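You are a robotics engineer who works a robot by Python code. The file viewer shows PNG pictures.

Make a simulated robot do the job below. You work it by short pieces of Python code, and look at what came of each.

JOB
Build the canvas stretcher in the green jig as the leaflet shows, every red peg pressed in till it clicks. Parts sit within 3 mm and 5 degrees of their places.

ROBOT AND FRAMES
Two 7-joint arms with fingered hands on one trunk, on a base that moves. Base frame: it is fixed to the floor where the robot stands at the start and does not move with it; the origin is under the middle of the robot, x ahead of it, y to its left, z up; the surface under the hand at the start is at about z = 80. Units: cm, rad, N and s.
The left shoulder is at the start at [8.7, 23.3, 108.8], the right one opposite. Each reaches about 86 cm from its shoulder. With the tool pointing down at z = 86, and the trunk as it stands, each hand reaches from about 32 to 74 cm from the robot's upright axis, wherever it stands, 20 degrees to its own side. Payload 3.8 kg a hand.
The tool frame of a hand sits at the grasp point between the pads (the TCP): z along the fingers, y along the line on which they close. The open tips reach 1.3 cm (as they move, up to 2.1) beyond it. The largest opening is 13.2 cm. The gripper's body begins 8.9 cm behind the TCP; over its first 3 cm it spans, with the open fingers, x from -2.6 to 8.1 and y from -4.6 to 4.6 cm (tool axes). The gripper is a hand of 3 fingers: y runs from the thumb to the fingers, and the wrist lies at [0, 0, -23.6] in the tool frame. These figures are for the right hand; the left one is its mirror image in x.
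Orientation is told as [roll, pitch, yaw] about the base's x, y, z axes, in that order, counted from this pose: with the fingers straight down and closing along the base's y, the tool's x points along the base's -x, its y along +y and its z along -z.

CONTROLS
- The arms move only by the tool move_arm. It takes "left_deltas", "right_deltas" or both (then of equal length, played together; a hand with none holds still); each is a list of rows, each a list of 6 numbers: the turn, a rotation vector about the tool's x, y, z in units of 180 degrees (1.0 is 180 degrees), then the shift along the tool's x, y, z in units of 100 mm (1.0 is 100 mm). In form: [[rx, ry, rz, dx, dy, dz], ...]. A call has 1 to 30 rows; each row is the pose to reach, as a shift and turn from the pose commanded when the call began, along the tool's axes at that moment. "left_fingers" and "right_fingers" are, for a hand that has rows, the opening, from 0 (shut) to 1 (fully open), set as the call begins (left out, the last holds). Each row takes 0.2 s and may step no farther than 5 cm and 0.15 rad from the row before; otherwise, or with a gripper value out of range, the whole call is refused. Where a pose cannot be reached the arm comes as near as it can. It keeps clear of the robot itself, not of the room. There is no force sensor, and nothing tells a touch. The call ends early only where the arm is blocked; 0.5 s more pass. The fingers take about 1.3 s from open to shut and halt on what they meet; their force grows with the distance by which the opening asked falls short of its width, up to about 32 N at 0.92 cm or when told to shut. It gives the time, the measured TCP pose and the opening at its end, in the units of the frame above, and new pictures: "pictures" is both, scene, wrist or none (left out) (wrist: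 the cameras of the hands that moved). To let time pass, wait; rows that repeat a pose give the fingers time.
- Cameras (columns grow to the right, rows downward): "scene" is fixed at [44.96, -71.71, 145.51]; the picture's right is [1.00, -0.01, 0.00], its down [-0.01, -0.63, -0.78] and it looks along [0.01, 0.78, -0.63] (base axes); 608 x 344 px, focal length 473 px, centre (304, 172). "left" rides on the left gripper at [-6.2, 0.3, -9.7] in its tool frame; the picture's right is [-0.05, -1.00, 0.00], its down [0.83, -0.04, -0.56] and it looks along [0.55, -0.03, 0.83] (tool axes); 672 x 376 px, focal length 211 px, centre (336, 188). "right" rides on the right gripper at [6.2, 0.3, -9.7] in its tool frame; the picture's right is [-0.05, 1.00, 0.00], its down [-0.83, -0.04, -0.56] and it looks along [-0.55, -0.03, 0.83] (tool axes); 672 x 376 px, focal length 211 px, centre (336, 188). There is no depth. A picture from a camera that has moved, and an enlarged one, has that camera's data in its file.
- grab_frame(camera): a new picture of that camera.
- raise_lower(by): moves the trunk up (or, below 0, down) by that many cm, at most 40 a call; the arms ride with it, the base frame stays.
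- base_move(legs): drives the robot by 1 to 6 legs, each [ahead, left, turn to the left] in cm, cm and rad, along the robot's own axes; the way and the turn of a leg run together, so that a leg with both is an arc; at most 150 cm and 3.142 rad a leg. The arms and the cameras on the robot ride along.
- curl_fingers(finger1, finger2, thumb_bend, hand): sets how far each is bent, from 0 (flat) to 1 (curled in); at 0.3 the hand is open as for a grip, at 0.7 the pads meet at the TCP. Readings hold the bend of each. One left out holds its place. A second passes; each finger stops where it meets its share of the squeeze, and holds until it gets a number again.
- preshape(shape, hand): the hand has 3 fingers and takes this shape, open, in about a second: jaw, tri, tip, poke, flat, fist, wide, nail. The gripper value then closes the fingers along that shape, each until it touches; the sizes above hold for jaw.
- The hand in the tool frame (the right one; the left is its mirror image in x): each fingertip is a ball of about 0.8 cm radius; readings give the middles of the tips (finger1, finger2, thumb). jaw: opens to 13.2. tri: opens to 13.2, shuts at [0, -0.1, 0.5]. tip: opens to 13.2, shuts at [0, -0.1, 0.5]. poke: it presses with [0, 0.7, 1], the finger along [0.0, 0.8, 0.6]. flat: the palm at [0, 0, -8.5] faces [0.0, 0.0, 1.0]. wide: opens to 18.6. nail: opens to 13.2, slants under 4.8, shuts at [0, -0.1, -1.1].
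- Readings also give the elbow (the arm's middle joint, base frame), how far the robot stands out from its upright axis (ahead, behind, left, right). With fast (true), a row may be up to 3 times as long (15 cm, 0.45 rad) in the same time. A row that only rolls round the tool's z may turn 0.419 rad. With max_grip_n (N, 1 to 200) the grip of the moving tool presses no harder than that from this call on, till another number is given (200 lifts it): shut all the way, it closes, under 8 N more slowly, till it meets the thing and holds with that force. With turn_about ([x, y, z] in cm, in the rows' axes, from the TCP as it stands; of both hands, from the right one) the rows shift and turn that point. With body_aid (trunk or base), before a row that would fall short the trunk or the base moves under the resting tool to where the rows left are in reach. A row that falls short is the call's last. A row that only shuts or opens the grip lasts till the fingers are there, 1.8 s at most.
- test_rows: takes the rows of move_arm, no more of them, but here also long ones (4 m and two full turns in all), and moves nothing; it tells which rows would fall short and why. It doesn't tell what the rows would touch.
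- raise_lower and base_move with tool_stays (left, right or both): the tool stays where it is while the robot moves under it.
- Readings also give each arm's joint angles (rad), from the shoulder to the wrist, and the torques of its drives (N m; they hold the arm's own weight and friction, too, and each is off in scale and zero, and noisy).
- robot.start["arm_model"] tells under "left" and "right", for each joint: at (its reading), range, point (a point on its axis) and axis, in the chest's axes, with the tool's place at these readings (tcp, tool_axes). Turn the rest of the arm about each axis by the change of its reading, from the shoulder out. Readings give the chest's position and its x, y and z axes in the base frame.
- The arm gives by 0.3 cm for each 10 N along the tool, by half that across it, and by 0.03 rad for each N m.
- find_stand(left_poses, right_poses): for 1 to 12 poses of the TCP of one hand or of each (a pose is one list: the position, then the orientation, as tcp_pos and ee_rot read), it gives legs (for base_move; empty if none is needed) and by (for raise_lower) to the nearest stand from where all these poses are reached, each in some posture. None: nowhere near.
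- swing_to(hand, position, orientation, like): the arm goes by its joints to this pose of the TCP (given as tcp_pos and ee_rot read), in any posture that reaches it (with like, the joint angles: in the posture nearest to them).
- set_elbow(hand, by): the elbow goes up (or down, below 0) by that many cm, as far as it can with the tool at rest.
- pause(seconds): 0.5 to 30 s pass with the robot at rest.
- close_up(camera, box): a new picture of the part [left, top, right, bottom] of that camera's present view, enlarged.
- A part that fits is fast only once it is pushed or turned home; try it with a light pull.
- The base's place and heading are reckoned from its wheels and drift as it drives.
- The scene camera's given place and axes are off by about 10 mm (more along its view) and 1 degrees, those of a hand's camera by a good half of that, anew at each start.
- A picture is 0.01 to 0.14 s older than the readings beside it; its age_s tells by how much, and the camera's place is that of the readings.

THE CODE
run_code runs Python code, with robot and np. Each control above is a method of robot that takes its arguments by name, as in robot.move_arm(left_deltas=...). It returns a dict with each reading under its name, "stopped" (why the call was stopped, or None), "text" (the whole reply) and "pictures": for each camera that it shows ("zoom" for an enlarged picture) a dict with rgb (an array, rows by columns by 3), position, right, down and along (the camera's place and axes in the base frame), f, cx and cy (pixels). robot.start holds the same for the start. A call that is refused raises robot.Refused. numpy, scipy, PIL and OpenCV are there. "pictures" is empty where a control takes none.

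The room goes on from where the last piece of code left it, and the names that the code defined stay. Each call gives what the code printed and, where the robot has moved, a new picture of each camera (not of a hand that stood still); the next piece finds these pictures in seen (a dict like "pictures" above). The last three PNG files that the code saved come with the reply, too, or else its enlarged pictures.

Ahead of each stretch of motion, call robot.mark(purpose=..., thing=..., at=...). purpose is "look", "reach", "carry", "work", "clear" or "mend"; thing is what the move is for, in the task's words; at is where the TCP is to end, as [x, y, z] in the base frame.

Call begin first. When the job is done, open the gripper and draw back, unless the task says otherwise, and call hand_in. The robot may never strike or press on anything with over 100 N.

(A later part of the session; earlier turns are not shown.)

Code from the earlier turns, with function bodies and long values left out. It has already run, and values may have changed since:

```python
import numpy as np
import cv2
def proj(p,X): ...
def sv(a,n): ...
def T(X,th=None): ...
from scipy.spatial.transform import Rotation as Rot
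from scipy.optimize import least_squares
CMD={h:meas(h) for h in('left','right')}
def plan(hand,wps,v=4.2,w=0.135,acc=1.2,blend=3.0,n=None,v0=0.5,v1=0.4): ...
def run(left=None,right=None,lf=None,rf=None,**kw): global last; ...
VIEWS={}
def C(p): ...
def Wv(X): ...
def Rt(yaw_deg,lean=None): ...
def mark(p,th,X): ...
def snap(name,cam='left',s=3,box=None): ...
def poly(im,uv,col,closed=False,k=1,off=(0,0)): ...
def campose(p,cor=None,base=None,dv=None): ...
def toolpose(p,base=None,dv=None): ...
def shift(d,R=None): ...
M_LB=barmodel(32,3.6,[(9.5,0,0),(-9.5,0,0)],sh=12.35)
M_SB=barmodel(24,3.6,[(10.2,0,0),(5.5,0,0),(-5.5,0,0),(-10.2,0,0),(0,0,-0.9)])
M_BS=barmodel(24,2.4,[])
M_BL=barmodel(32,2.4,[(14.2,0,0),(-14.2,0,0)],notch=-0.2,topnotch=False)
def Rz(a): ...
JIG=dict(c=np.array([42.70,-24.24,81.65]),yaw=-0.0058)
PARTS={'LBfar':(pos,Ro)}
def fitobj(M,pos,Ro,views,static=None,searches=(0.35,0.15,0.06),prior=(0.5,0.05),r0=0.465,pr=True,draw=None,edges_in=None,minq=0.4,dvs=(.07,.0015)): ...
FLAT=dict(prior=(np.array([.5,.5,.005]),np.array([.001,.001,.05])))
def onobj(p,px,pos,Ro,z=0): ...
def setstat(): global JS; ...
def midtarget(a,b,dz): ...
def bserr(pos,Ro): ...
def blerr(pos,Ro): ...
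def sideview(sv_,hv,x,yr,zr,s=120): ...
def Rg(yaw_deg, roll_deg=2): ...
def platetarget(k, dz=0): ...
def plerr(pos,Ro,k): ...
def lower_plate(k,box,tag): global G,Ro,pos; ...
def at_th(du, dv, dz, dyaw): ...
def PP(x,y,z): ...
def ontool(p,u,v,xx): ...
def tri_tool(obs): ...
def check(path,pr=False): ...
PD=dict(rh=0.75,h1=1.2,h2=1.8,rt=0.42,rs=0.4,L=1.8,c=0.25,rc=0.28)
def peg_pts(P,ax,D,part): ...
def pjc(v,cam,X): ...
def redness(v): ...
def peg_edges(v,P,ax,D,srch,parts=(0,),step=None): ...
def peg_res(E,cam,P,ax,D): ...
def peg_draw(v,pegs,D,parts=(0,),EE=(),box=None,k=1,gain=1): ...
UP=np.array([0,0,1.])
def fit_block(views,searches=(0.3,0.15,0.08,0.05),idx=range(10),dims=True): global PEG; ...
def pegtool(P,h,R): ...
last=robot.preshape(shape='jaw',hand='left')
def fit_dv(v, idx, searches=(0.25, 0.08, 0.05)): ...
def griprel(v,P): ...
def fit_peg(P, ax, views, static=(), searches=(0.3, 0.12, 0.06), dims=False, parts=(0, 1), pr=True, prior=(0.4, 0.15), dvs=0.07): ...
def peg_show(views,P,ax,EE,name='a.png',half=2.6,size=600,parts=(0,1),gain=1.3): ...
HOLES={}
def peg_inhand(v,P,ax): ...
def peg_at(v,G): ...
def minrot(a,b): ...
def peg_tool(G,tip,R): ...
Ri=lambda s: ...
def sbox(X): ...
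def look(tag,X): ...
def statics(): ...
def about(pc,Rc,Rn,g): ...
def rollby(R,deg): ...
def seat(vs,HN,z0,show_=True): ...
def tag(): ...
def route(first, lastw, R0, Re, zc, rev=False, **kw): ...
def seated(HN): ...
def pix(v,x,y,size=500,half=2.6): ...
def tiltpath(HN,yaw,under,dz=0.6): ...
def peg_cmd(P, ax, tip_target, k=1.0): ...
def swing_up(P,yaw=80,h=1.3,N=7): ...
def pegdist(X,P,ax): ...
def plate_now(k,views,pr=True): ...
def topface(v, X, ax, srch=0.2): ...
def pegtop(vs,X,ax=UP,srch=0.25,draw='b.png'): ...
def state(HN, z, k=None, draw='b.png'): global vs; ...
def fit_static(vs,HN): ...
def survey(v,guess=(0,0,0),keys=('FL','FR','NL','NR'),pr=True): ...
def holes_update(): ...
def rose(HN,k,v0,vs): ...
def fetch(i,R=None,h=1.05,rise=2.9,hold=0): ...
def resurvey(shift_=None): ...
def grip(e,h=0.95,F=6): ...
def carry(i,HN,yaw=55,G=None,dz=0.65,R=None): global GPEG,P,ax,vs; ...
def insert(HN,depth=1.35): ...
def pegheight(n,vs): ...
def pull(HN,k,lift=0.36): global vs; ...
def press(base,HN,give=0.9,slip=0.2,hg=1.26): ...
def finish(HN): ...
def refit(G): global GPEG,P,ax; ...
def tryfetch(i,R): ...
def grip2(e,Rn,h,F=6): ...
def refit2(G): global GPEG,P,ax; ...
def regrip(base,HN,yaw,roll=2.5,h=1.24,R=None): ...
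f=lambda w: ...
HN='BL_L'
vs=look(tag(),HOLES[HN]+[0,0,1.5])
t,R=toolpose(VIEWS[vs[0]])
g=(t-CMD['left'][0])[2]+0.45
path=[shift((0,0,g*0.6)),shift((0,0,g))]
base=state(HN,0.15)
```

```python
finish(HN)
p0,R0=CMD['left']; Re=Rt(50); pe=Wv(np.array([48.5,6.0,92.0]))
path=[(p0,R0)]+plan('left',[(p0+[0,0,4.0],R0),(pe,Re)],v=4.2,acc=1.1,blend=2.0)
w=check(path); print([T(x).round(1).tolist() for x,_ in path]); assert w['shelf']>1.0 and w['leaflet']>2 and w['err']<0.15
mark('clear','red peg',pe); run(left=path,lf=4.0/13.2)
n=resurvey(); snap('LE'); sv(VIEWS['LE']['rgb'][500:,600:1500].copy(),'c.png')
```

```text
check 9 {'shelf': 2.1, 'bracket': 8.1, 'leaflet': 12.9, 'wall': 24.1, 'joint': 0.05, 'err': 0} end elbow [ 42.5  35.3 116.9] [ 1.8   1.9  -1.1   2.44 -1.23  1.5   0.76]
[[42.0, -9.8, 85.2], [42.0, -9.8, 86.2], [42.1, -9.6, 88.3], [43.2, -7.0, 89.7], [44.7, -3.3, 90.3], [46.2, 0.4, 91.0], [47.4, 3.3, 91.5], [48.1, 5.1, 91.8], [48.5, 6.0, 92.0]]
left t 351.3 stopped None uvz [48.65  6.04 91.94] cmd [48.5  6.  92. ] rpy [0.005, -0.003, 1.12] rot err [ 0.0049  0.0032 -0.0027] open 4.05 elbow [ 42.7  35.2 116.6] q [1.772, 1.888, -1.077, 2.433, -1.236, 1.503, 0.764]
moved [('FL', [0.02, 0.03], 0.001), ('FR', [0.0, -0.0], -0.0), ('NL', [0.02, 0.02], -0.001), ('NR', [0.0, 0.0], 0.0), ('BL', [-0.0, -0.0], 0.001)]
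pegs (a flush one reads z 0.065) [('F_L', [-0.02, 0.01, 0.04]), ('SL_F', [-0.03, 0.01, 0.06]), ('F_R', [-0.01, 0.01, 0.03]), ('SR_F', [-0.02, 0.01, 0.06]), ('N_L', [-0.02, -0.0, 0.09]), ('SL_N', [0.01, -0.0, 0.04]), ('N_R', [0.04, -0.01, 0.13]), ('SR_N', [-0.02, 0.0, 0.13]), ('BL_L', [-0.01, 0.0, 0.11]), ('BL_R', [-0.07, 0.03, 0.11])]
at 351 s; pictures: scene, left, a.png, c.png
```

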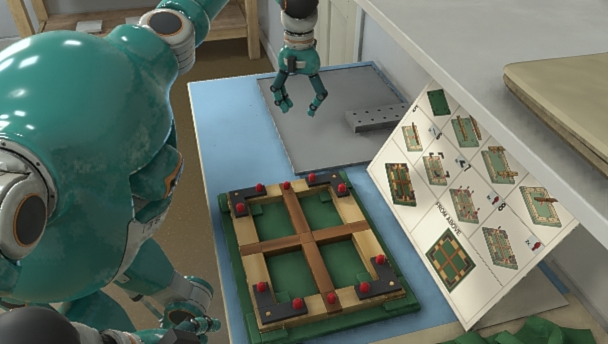

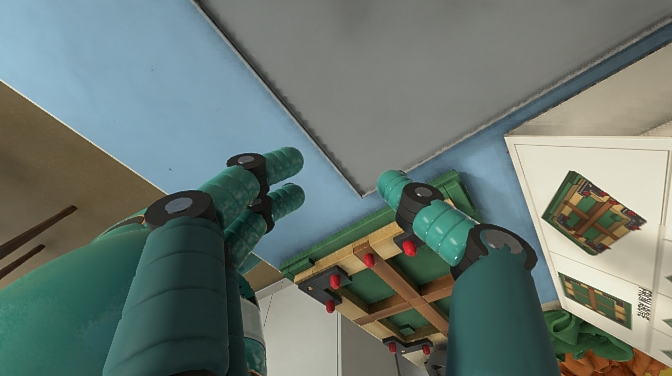

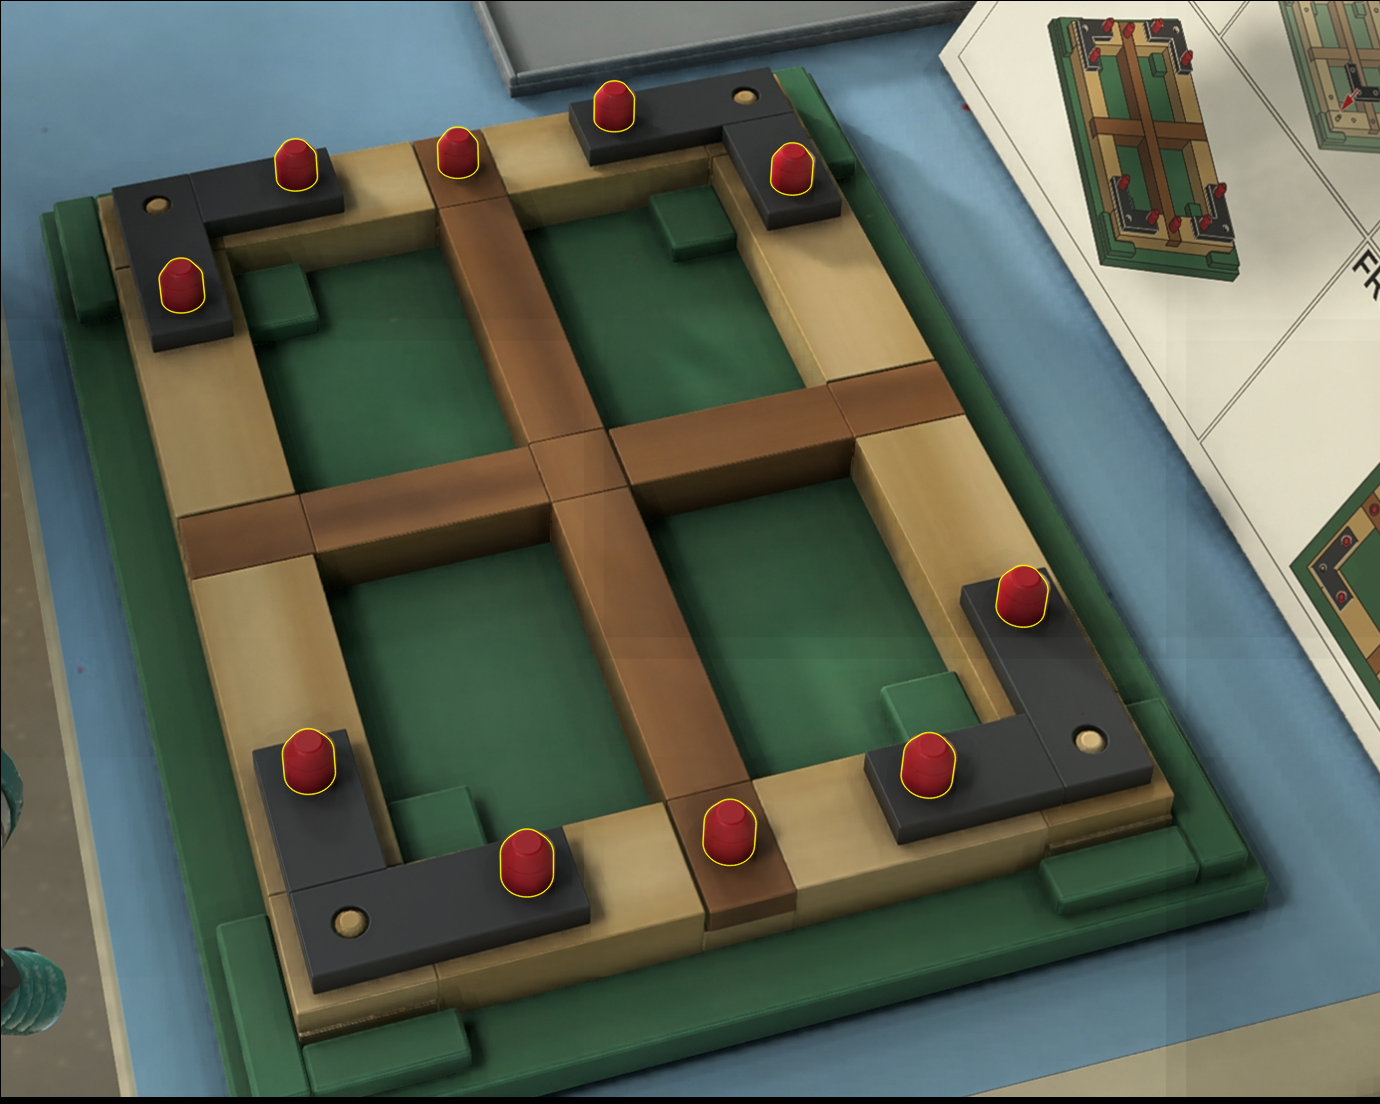

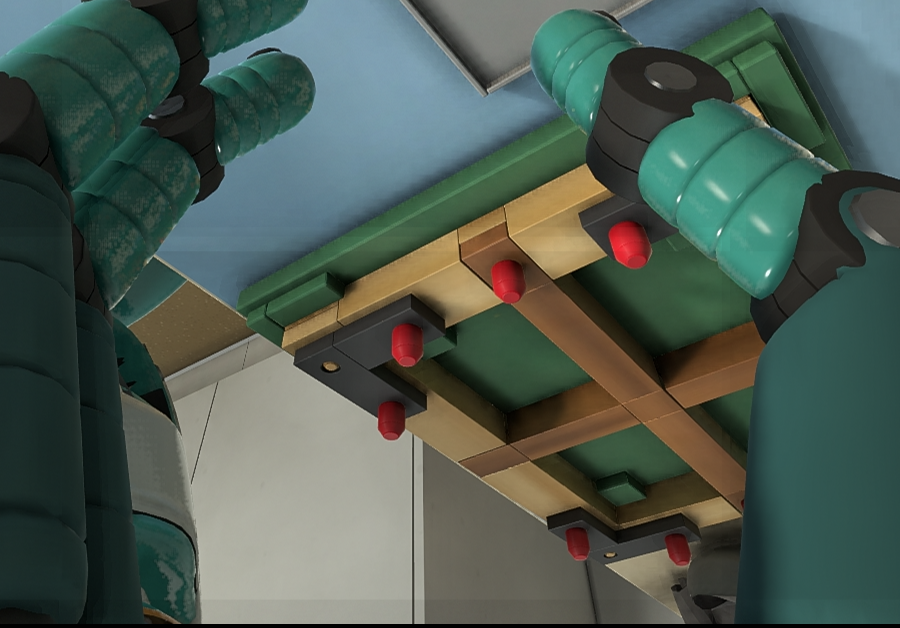

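```python
snap('ZE','left',6,[280,225,450,370])
v='ZE'; VIEWS[v]['dv']=np.zeros(6)
names=['SL_F','BL_L','SL_N','N_L']
Ps={k:HOLES[k]+[0,0,0.06] for k in names}
x=np.zeros(6+12)
for s in(0.3,0.12,0.06):
    EE=[(j,e) for j,k in enumerate(names) for w in(v,n) for e in peg_edges(w,Ps[k]+x[6+3*j:][:3],UP,PD,s,(0,))]
    def f_(x):
        cam={v:campose(VIEWS[v],dv=x[:6]),n:campose(VIEWS[n])}
        r=np.concatenate([peg_res(e,cam[e[0]],Ps[names[j]]+x[6+3*j:][:3],UP,PD)/e[3] for j,e in EE])/0.025
        return np.r_[np.sign(r)*np.sqrt(np.log1p(r**2)),x[:3]/0.1,x[3:6]/0.003,x[6:]/0.06]
    x=least_squares(f_,x,max_nfev=20).x; VIEWS[v]['dv']=x[:6].copy()
print(x[:6].round(3)); 
for j,k in enumerate(names): print(k,(x[6+3*j:][:3]+[0,0,0.06]).round(3),[len(e[2]) for i,e in EE if i==j])
sv(np.ascontiguousarray(np.clip(VIEWS[v]['rgb'][::-1,::-1]*1.3,0,255).astype(np.uint8)),'a.png')
snap('SLF','scene',6,[365,90,580,335]); sv(VIEWS['SLF']['rgb'],'b.png')
```

```text
[ 0.082 -0.15  -0.061 -0.     0.002 -0.003]
SL_F [-0.059 -0.031  0.106] [60, 60]
BL_L [-0.005  0.029  0.09 ] [60, 60]
SL_N [ 0.009 -0.056  0.081] [60, 60]
N_L [-0.02   0.034  0.066] [60, 60]
at 351 s; pictures: a.png, b.png
```

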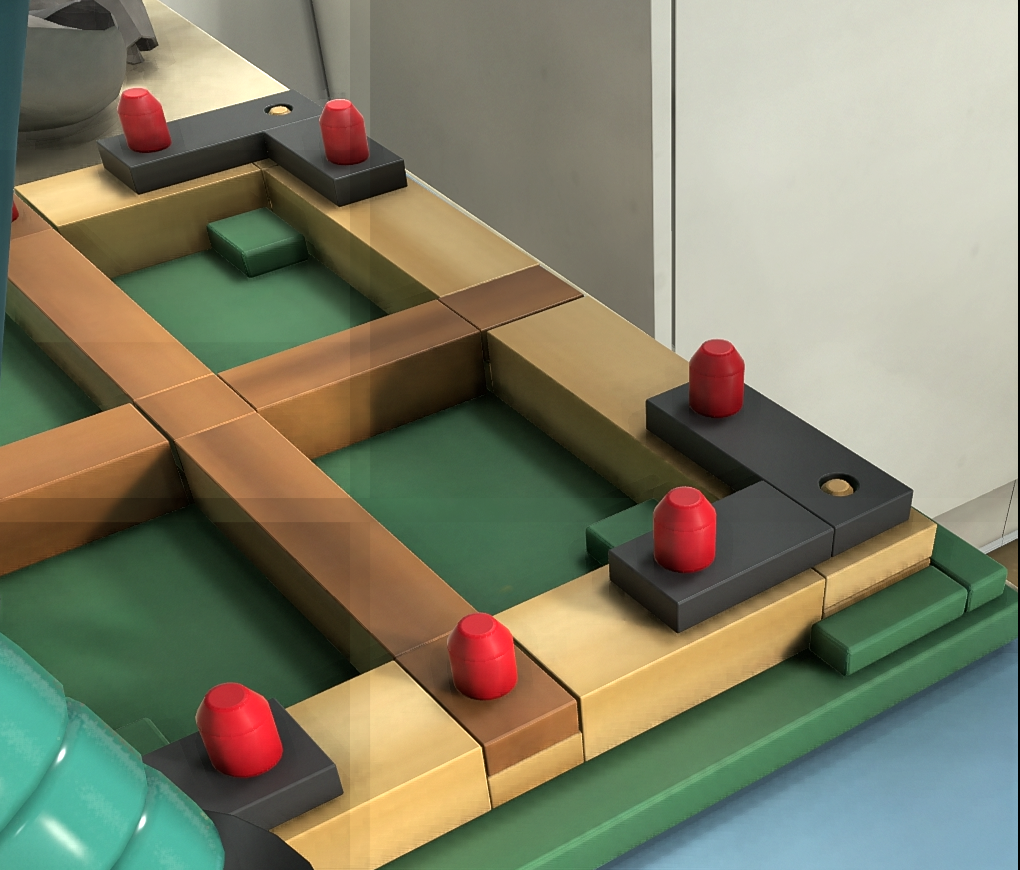

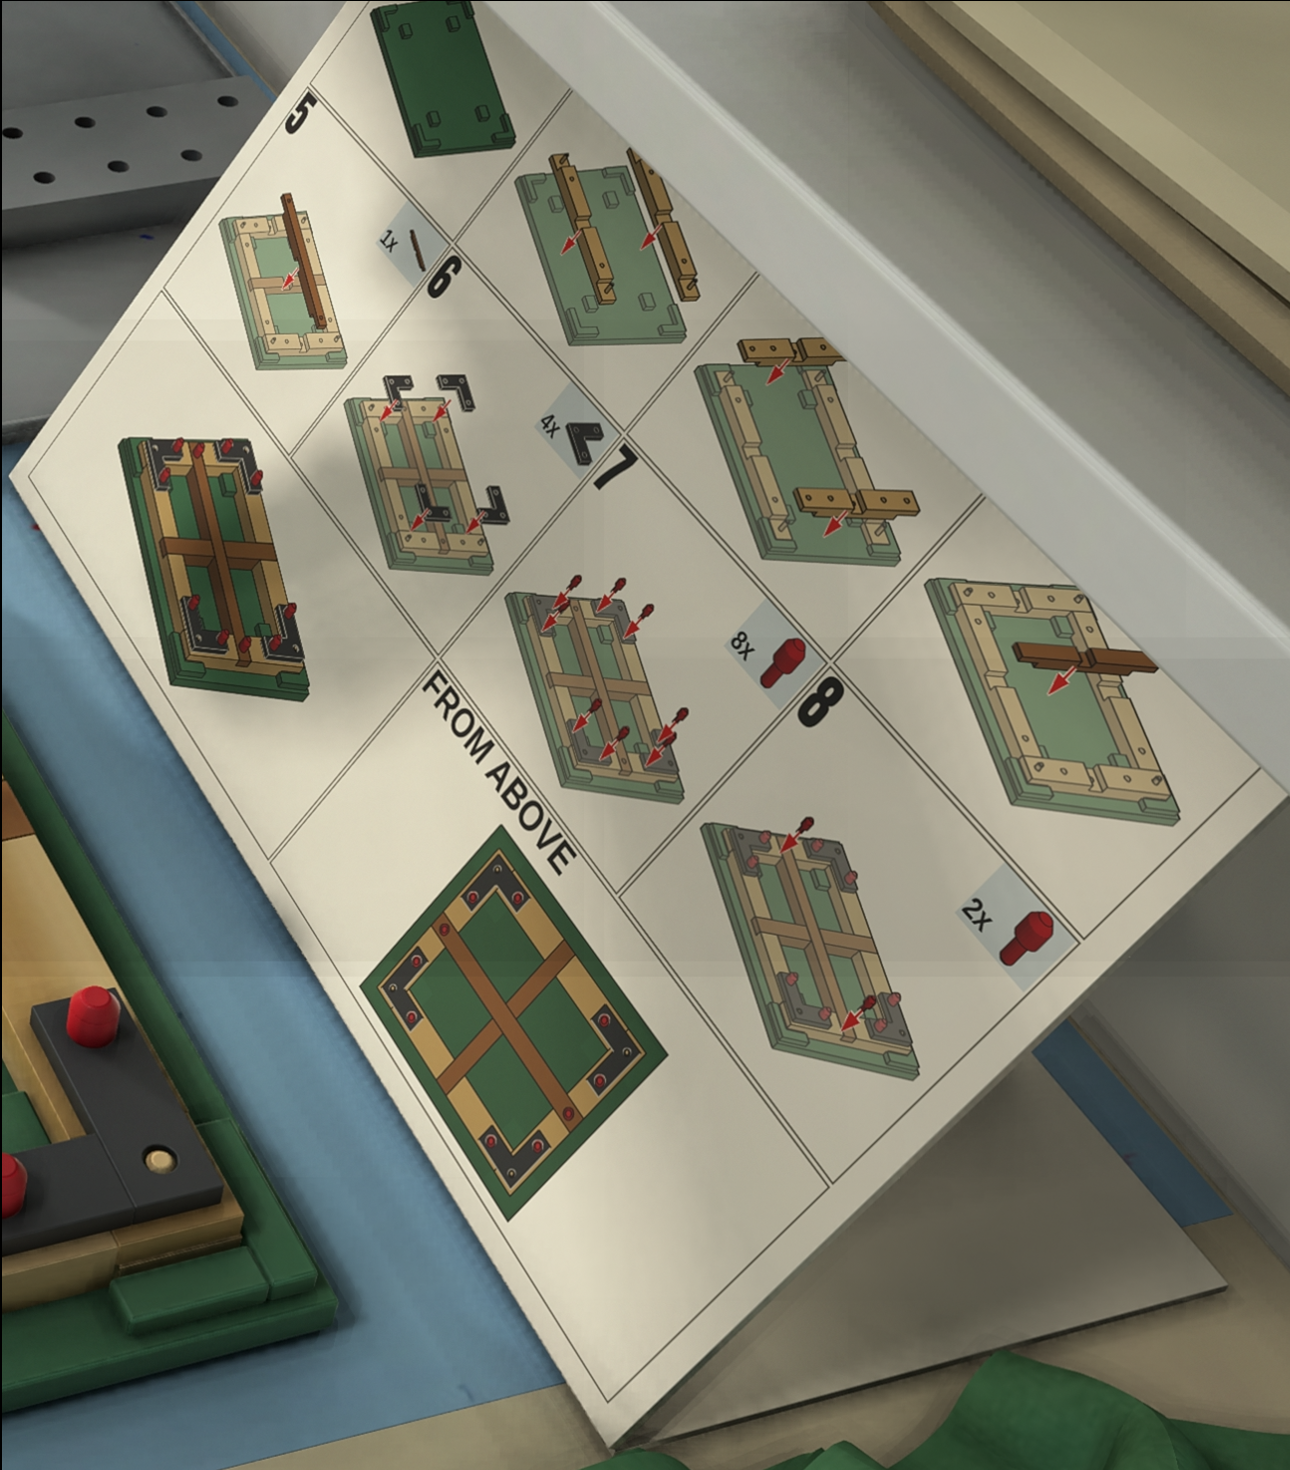

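```python
p=C(n)
def onz(p,u,v,z):
    d=p['along']+(u-p['cx'])/p['f']*p['right']+(v-p['cy'])/p['f']*p['down']; return T(p['position']+d*(z-p['position'][2])/d[2])
# jig: top faces of the four inner blocks and of the outer stops
for nm,uv in(('NL board',(42,214)),('FR board',(1265,880)),('FL board',(806,68))): print(nm,onz(p,*uv,81.65).round(2))
res={}
for k,M in(('LBfar',M_LB),('LBnear',M_LB),('SBleft',M_SB),('SBright',M_SB),('BS',M_BS)):
    print(k,M['edges'].reshape(-1,3).min(0),M['edges'].reshape(-1,3).max(0),M['holes'].tolist())
print([k for k in VIEWS if VIEWS[k]['cam']=='scene'][:12])
```

```text
NL board [28.01 -6.29 81.65]
FR board [ 56.17 -41.72  81.65]
FL board [55.77 -5.65 81.65]
LBfar [-12.35  -1.8    0.  ] [12.35  1.8   0.  ] [[9.5, 0.0, 0.0], [-9.5, 0.0, 0.0]]
LBnear [-12.35  -1.8    0.  ] [12.35  1.8   0.  ] [[9.5, 0.0, 0.0], [-9.5, 0.0, 0.0]]
SBleft [-12.   -1.8   0. ] [12.   1.8  0. ] [[10.2, 0.0, 0.0], [5.5, 0.0, 0.0], [-5.5, 0.0, 0.0], [-10.2, 0.0, 0.0], [0.0, 0.0, -0.9]]
SBright [-12.   -1.8   0. ] [12.   1.8  0. ] [[10.2, 0.0, 0.0], [5.5, 0.0, 0.0], [-5.5, 0.0, 0.0], [-10.2, 0.0, 0.0], [0.0, 0.0, -0.9]]
BS [-12.   -1.2   0. ] [12.   1.2  0. ] []
['S1', 'S2', 'S3', 'SJ', 'S4', 'S5', 'S6', 'S7', 'S8', 'ST', 'S9', 'S10']
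at 351 s; pictures: none, as the robot has not moved
```

```python
snap('SF','scene',6,[205,160,440,344]); v='SF'
def box_edges(a,b): return np.array([[[-a,-b,0],[a,-b,0]],[[-a,b,0],[a,b,0]],[[-a,-b,0],[-a,b,0]],[[a,-b,0],[a,b,0]]],float)
# board top: far, near and right-hand edges plus the visible parts of the left one
MJ={'holes':np.zeros((0,3)),'edges':np.array([[[-13.5,-18,0],[13.5,-18,0]],[[-14,-17,0],[-14,17,0]],[[14,-12,0],[14,-17.5,0]]],float)}
im=VIEWS[v]['rgb'].copy(); p=C(v)
cj=np.array([42.03,-23.85,81.65]); yj=0.0135
def draw(pos,R,E,col):
    for a_,b_ in pos+E@R.T: poly(im,proj(p,Wv(a_+(b_-a_)*np.linspace(0,1,10)[:,None])),col)
# the jig's outline from its four corners, then the frame from plates and pegs
cn=np.array([onz(C(n),*uv,81.65)[:2] for uv in((42,214),(1265,880),(806,68))]); cj[:2]=(cn[0]+cn[1])/2; d=cn[0]-cn[1]; yj=np.arctan2(d[1],d[0])-np.arctan2(36,-28)
print('jig',cj.round(2),round(yj,4),'diag',np.hypot(*d).round(2),np.hypot(28,36).round(2))
Rj=Rz(yj); draw(cj,Rj,box_edges(14,18),(0,255,255))
NOM={'LBfar':(M_LB,(10.2,0),np.pi/2),'LBnear':(M_LB,(-10.2,0),np.pi/2),'SBleft':(M_SB,(0,14.2),0),'SBright':(M_SB,(0,-14.2),0),'BS':(M_BS,(0,0),0),'BL':(M_BL,(0,0),np.pi/2)}
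for k,(M,o,y) in NOM.items():
    pn=np.r_[cj[:2],83.44]+Rj@np.r_[o,0]; Rn=Rz(yj+y); M2={'holes':np.zeros((0,3)),'edges':M['edges']}
    pp,RR=fitobj(M2,pn,Rn,[v],searches=(0.2,0.1,0.06),pr=False,**FLAT); print(k,(Rj.T@(pp-pn))[:2].round(2),np.degrees(Rot.from_matrix(RR@Rn.T).as_rotvec()[2]).round(2)); draw(pn,Rn,M['edges'],(255,0,255))
for k,o,y in(('PNR',(-10.2,-14.2),np.pi/2),('PNL',(-10.2,14.2),0),('PFR',(10.2,-14.2),np.pi),('PFL',(10.2,14.2),-np.pi/2)):
    pp,RR=PARTS[k]; pn=np.r_[cj[:2],84.24]+Rj@np.r_[o,0]; print(k,(Rj.T@(pp-pn))[:2].round(2),np.degrees(Rot.from_matrix(RR@Rz(yj+y).T).as_rotvec()[2]).round(2))
sv(im,'a.png')
```

```text
jig [ 42.09 -24.    81.65] 0.0106 diag 45.26 45.61
LBfar [-0.05  0.11] 0.21
LBnear [-0.08  0.08] 0.05
SBleft [-0.12  0.09] 0.16
SBright [-0.06  0.14] 0.12
BS [-0.02  0.06] 0.13
BL [-0.06  0.09] 0.19
PNR [-0.08  0.05] 0.68
PNL [-0.13  0.09] 0.67
PFR [-0.03  0.15] -0.09
PFL [-0.09  0.14] 0.17
at 351 s; pictures: a.png
```

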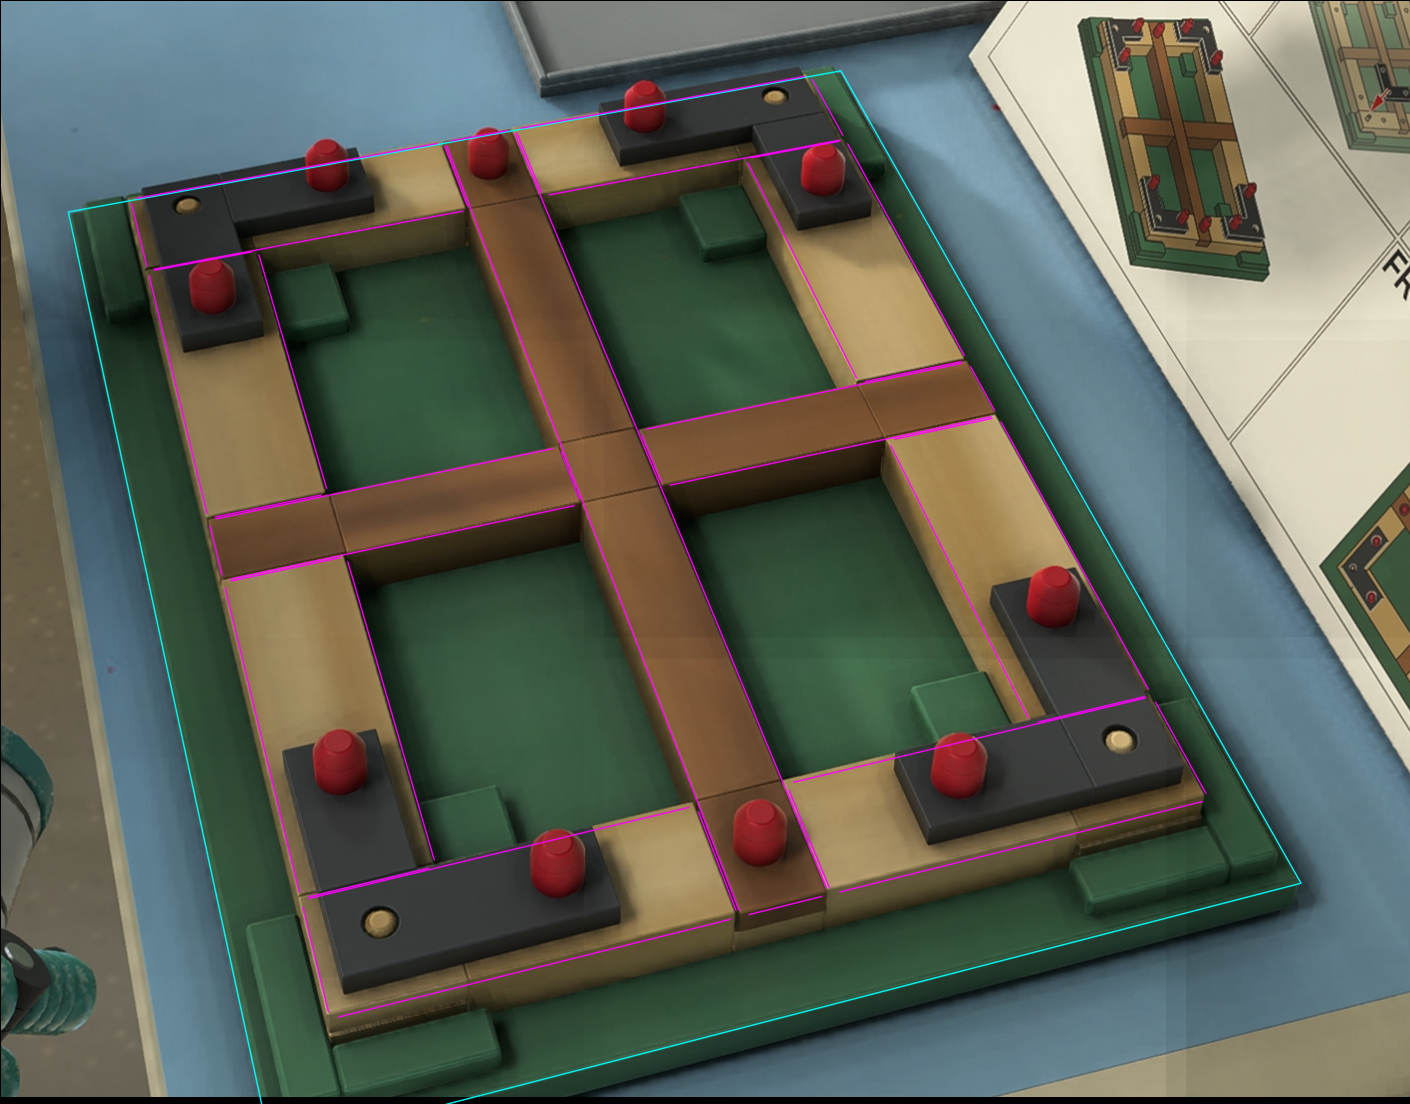

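```python
from scipy.ndimage import map_coordinates,gaussian_filter
def rect(v,c,y,pts,z):
    X=np.c_[(Rz(y)[:2,:2]@pts.T).T+c[:2],np.full(len(pts),z)]; uv=proj(C(v),Wv(X)); g=GR[v]
    return map_coordinates(g,[uv[:,1],uv[:,0]],order=1,mode='nearest')
early='SJ'; print(VIEWS[early]['rgb'].shape,VIEWS[early]['f'])
GR={k:gaussian_filter(np.log(VIEWS[k]['rgb'][...,1].astype(float)+8),1.0)-gaussian_filter(np.log(VIEWS[k]['rgb'][...,1].astype(float)+8),6) for k in(early,'SF')}
gx,gy=np.meshgrid(np.arange(-14,14,0.04),np.arange(-18,18,0.04)); pts=np.c_[gx.ravel(),gy.ravel()]
m=((abs(pts[:,0])>12.5)&(abs(pts[:,1])>11)&((pts[:,0]<0)|(pts[:,1]<0)))|((pts[:,1]<-16.6)&(abs(pts[:,0])>7)&(pts[:,1]>-17.9))
pts=pts[m]; A=rect(early,JIG['c'],JIG['yaw'],pts,82.3)
from scipy.optimize import minimize
r=minimize(lambda x:-np.corrcoef(A,rect('SF',x[:2],x[2]/20,pts,82.3))[0,1],[42.07,-23.95,0.0125*20],method='Nelder-Mead',options=dict(initial_simplex=np.array([42.07,-23.95,0.25])+np.r_[np.zeros((1,3)),np.eye(3)*0.08],xatol=0.002))
print('jig now',r.x[:2].round(3),round(r.x[2]/20,4),'corr',-r.fun,'frame centre',PARTS['BL'][0][:2].round(3),round(float(np.arctan2(PARTS['BL'][1][1,0],PARTS['BL'][1][0,0])-np.pi/2),4))
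now=robot.grab_frame(camera='scene')['pictures']['scene']['rgb']; st=robot.start['pictures']['scene']['rgb']
sv(cv2.resize(np.vstack([st,now]),None,fx=1.8,fy=1.8,interpolation=cv2.INTER_CUBIC),'a.png'); print(last['right_opening'] if 'right_opening' in last else [k for k in last if 'right' in k])
```

```text
(1104, 1380, 3) 2835.6000000000004
jig now [ 42.09  -23.947] 0.011 corr 0.9645919066039998 frame centre [ 42.025 -23.912] 0.0141
13.22
at 351 s; pictures: a.png
```

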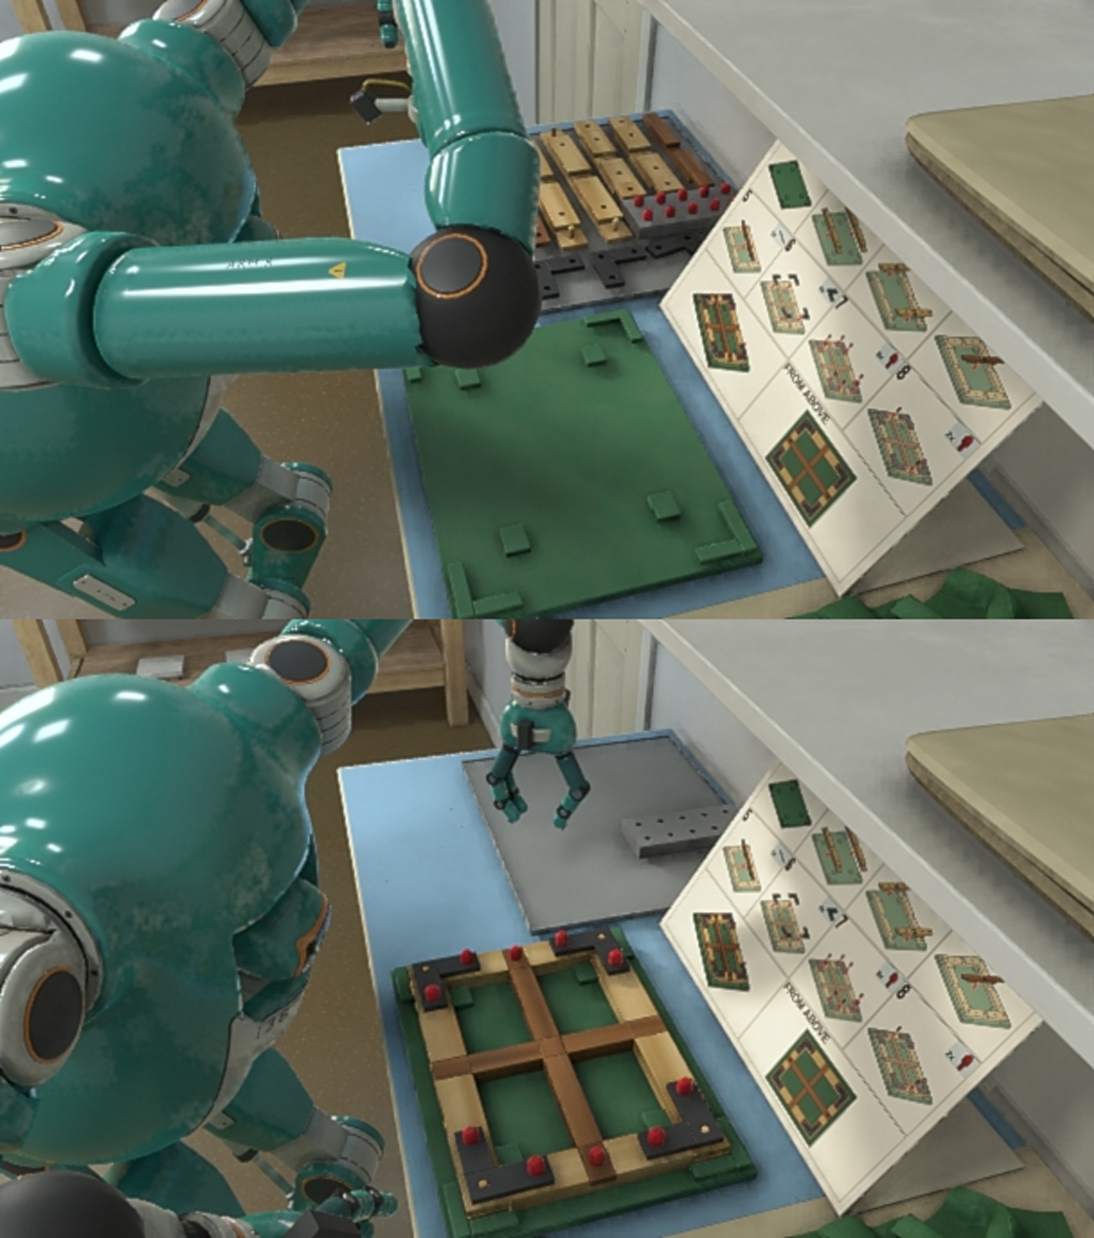

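Request:
hand_in()

```text
Handed in.
```

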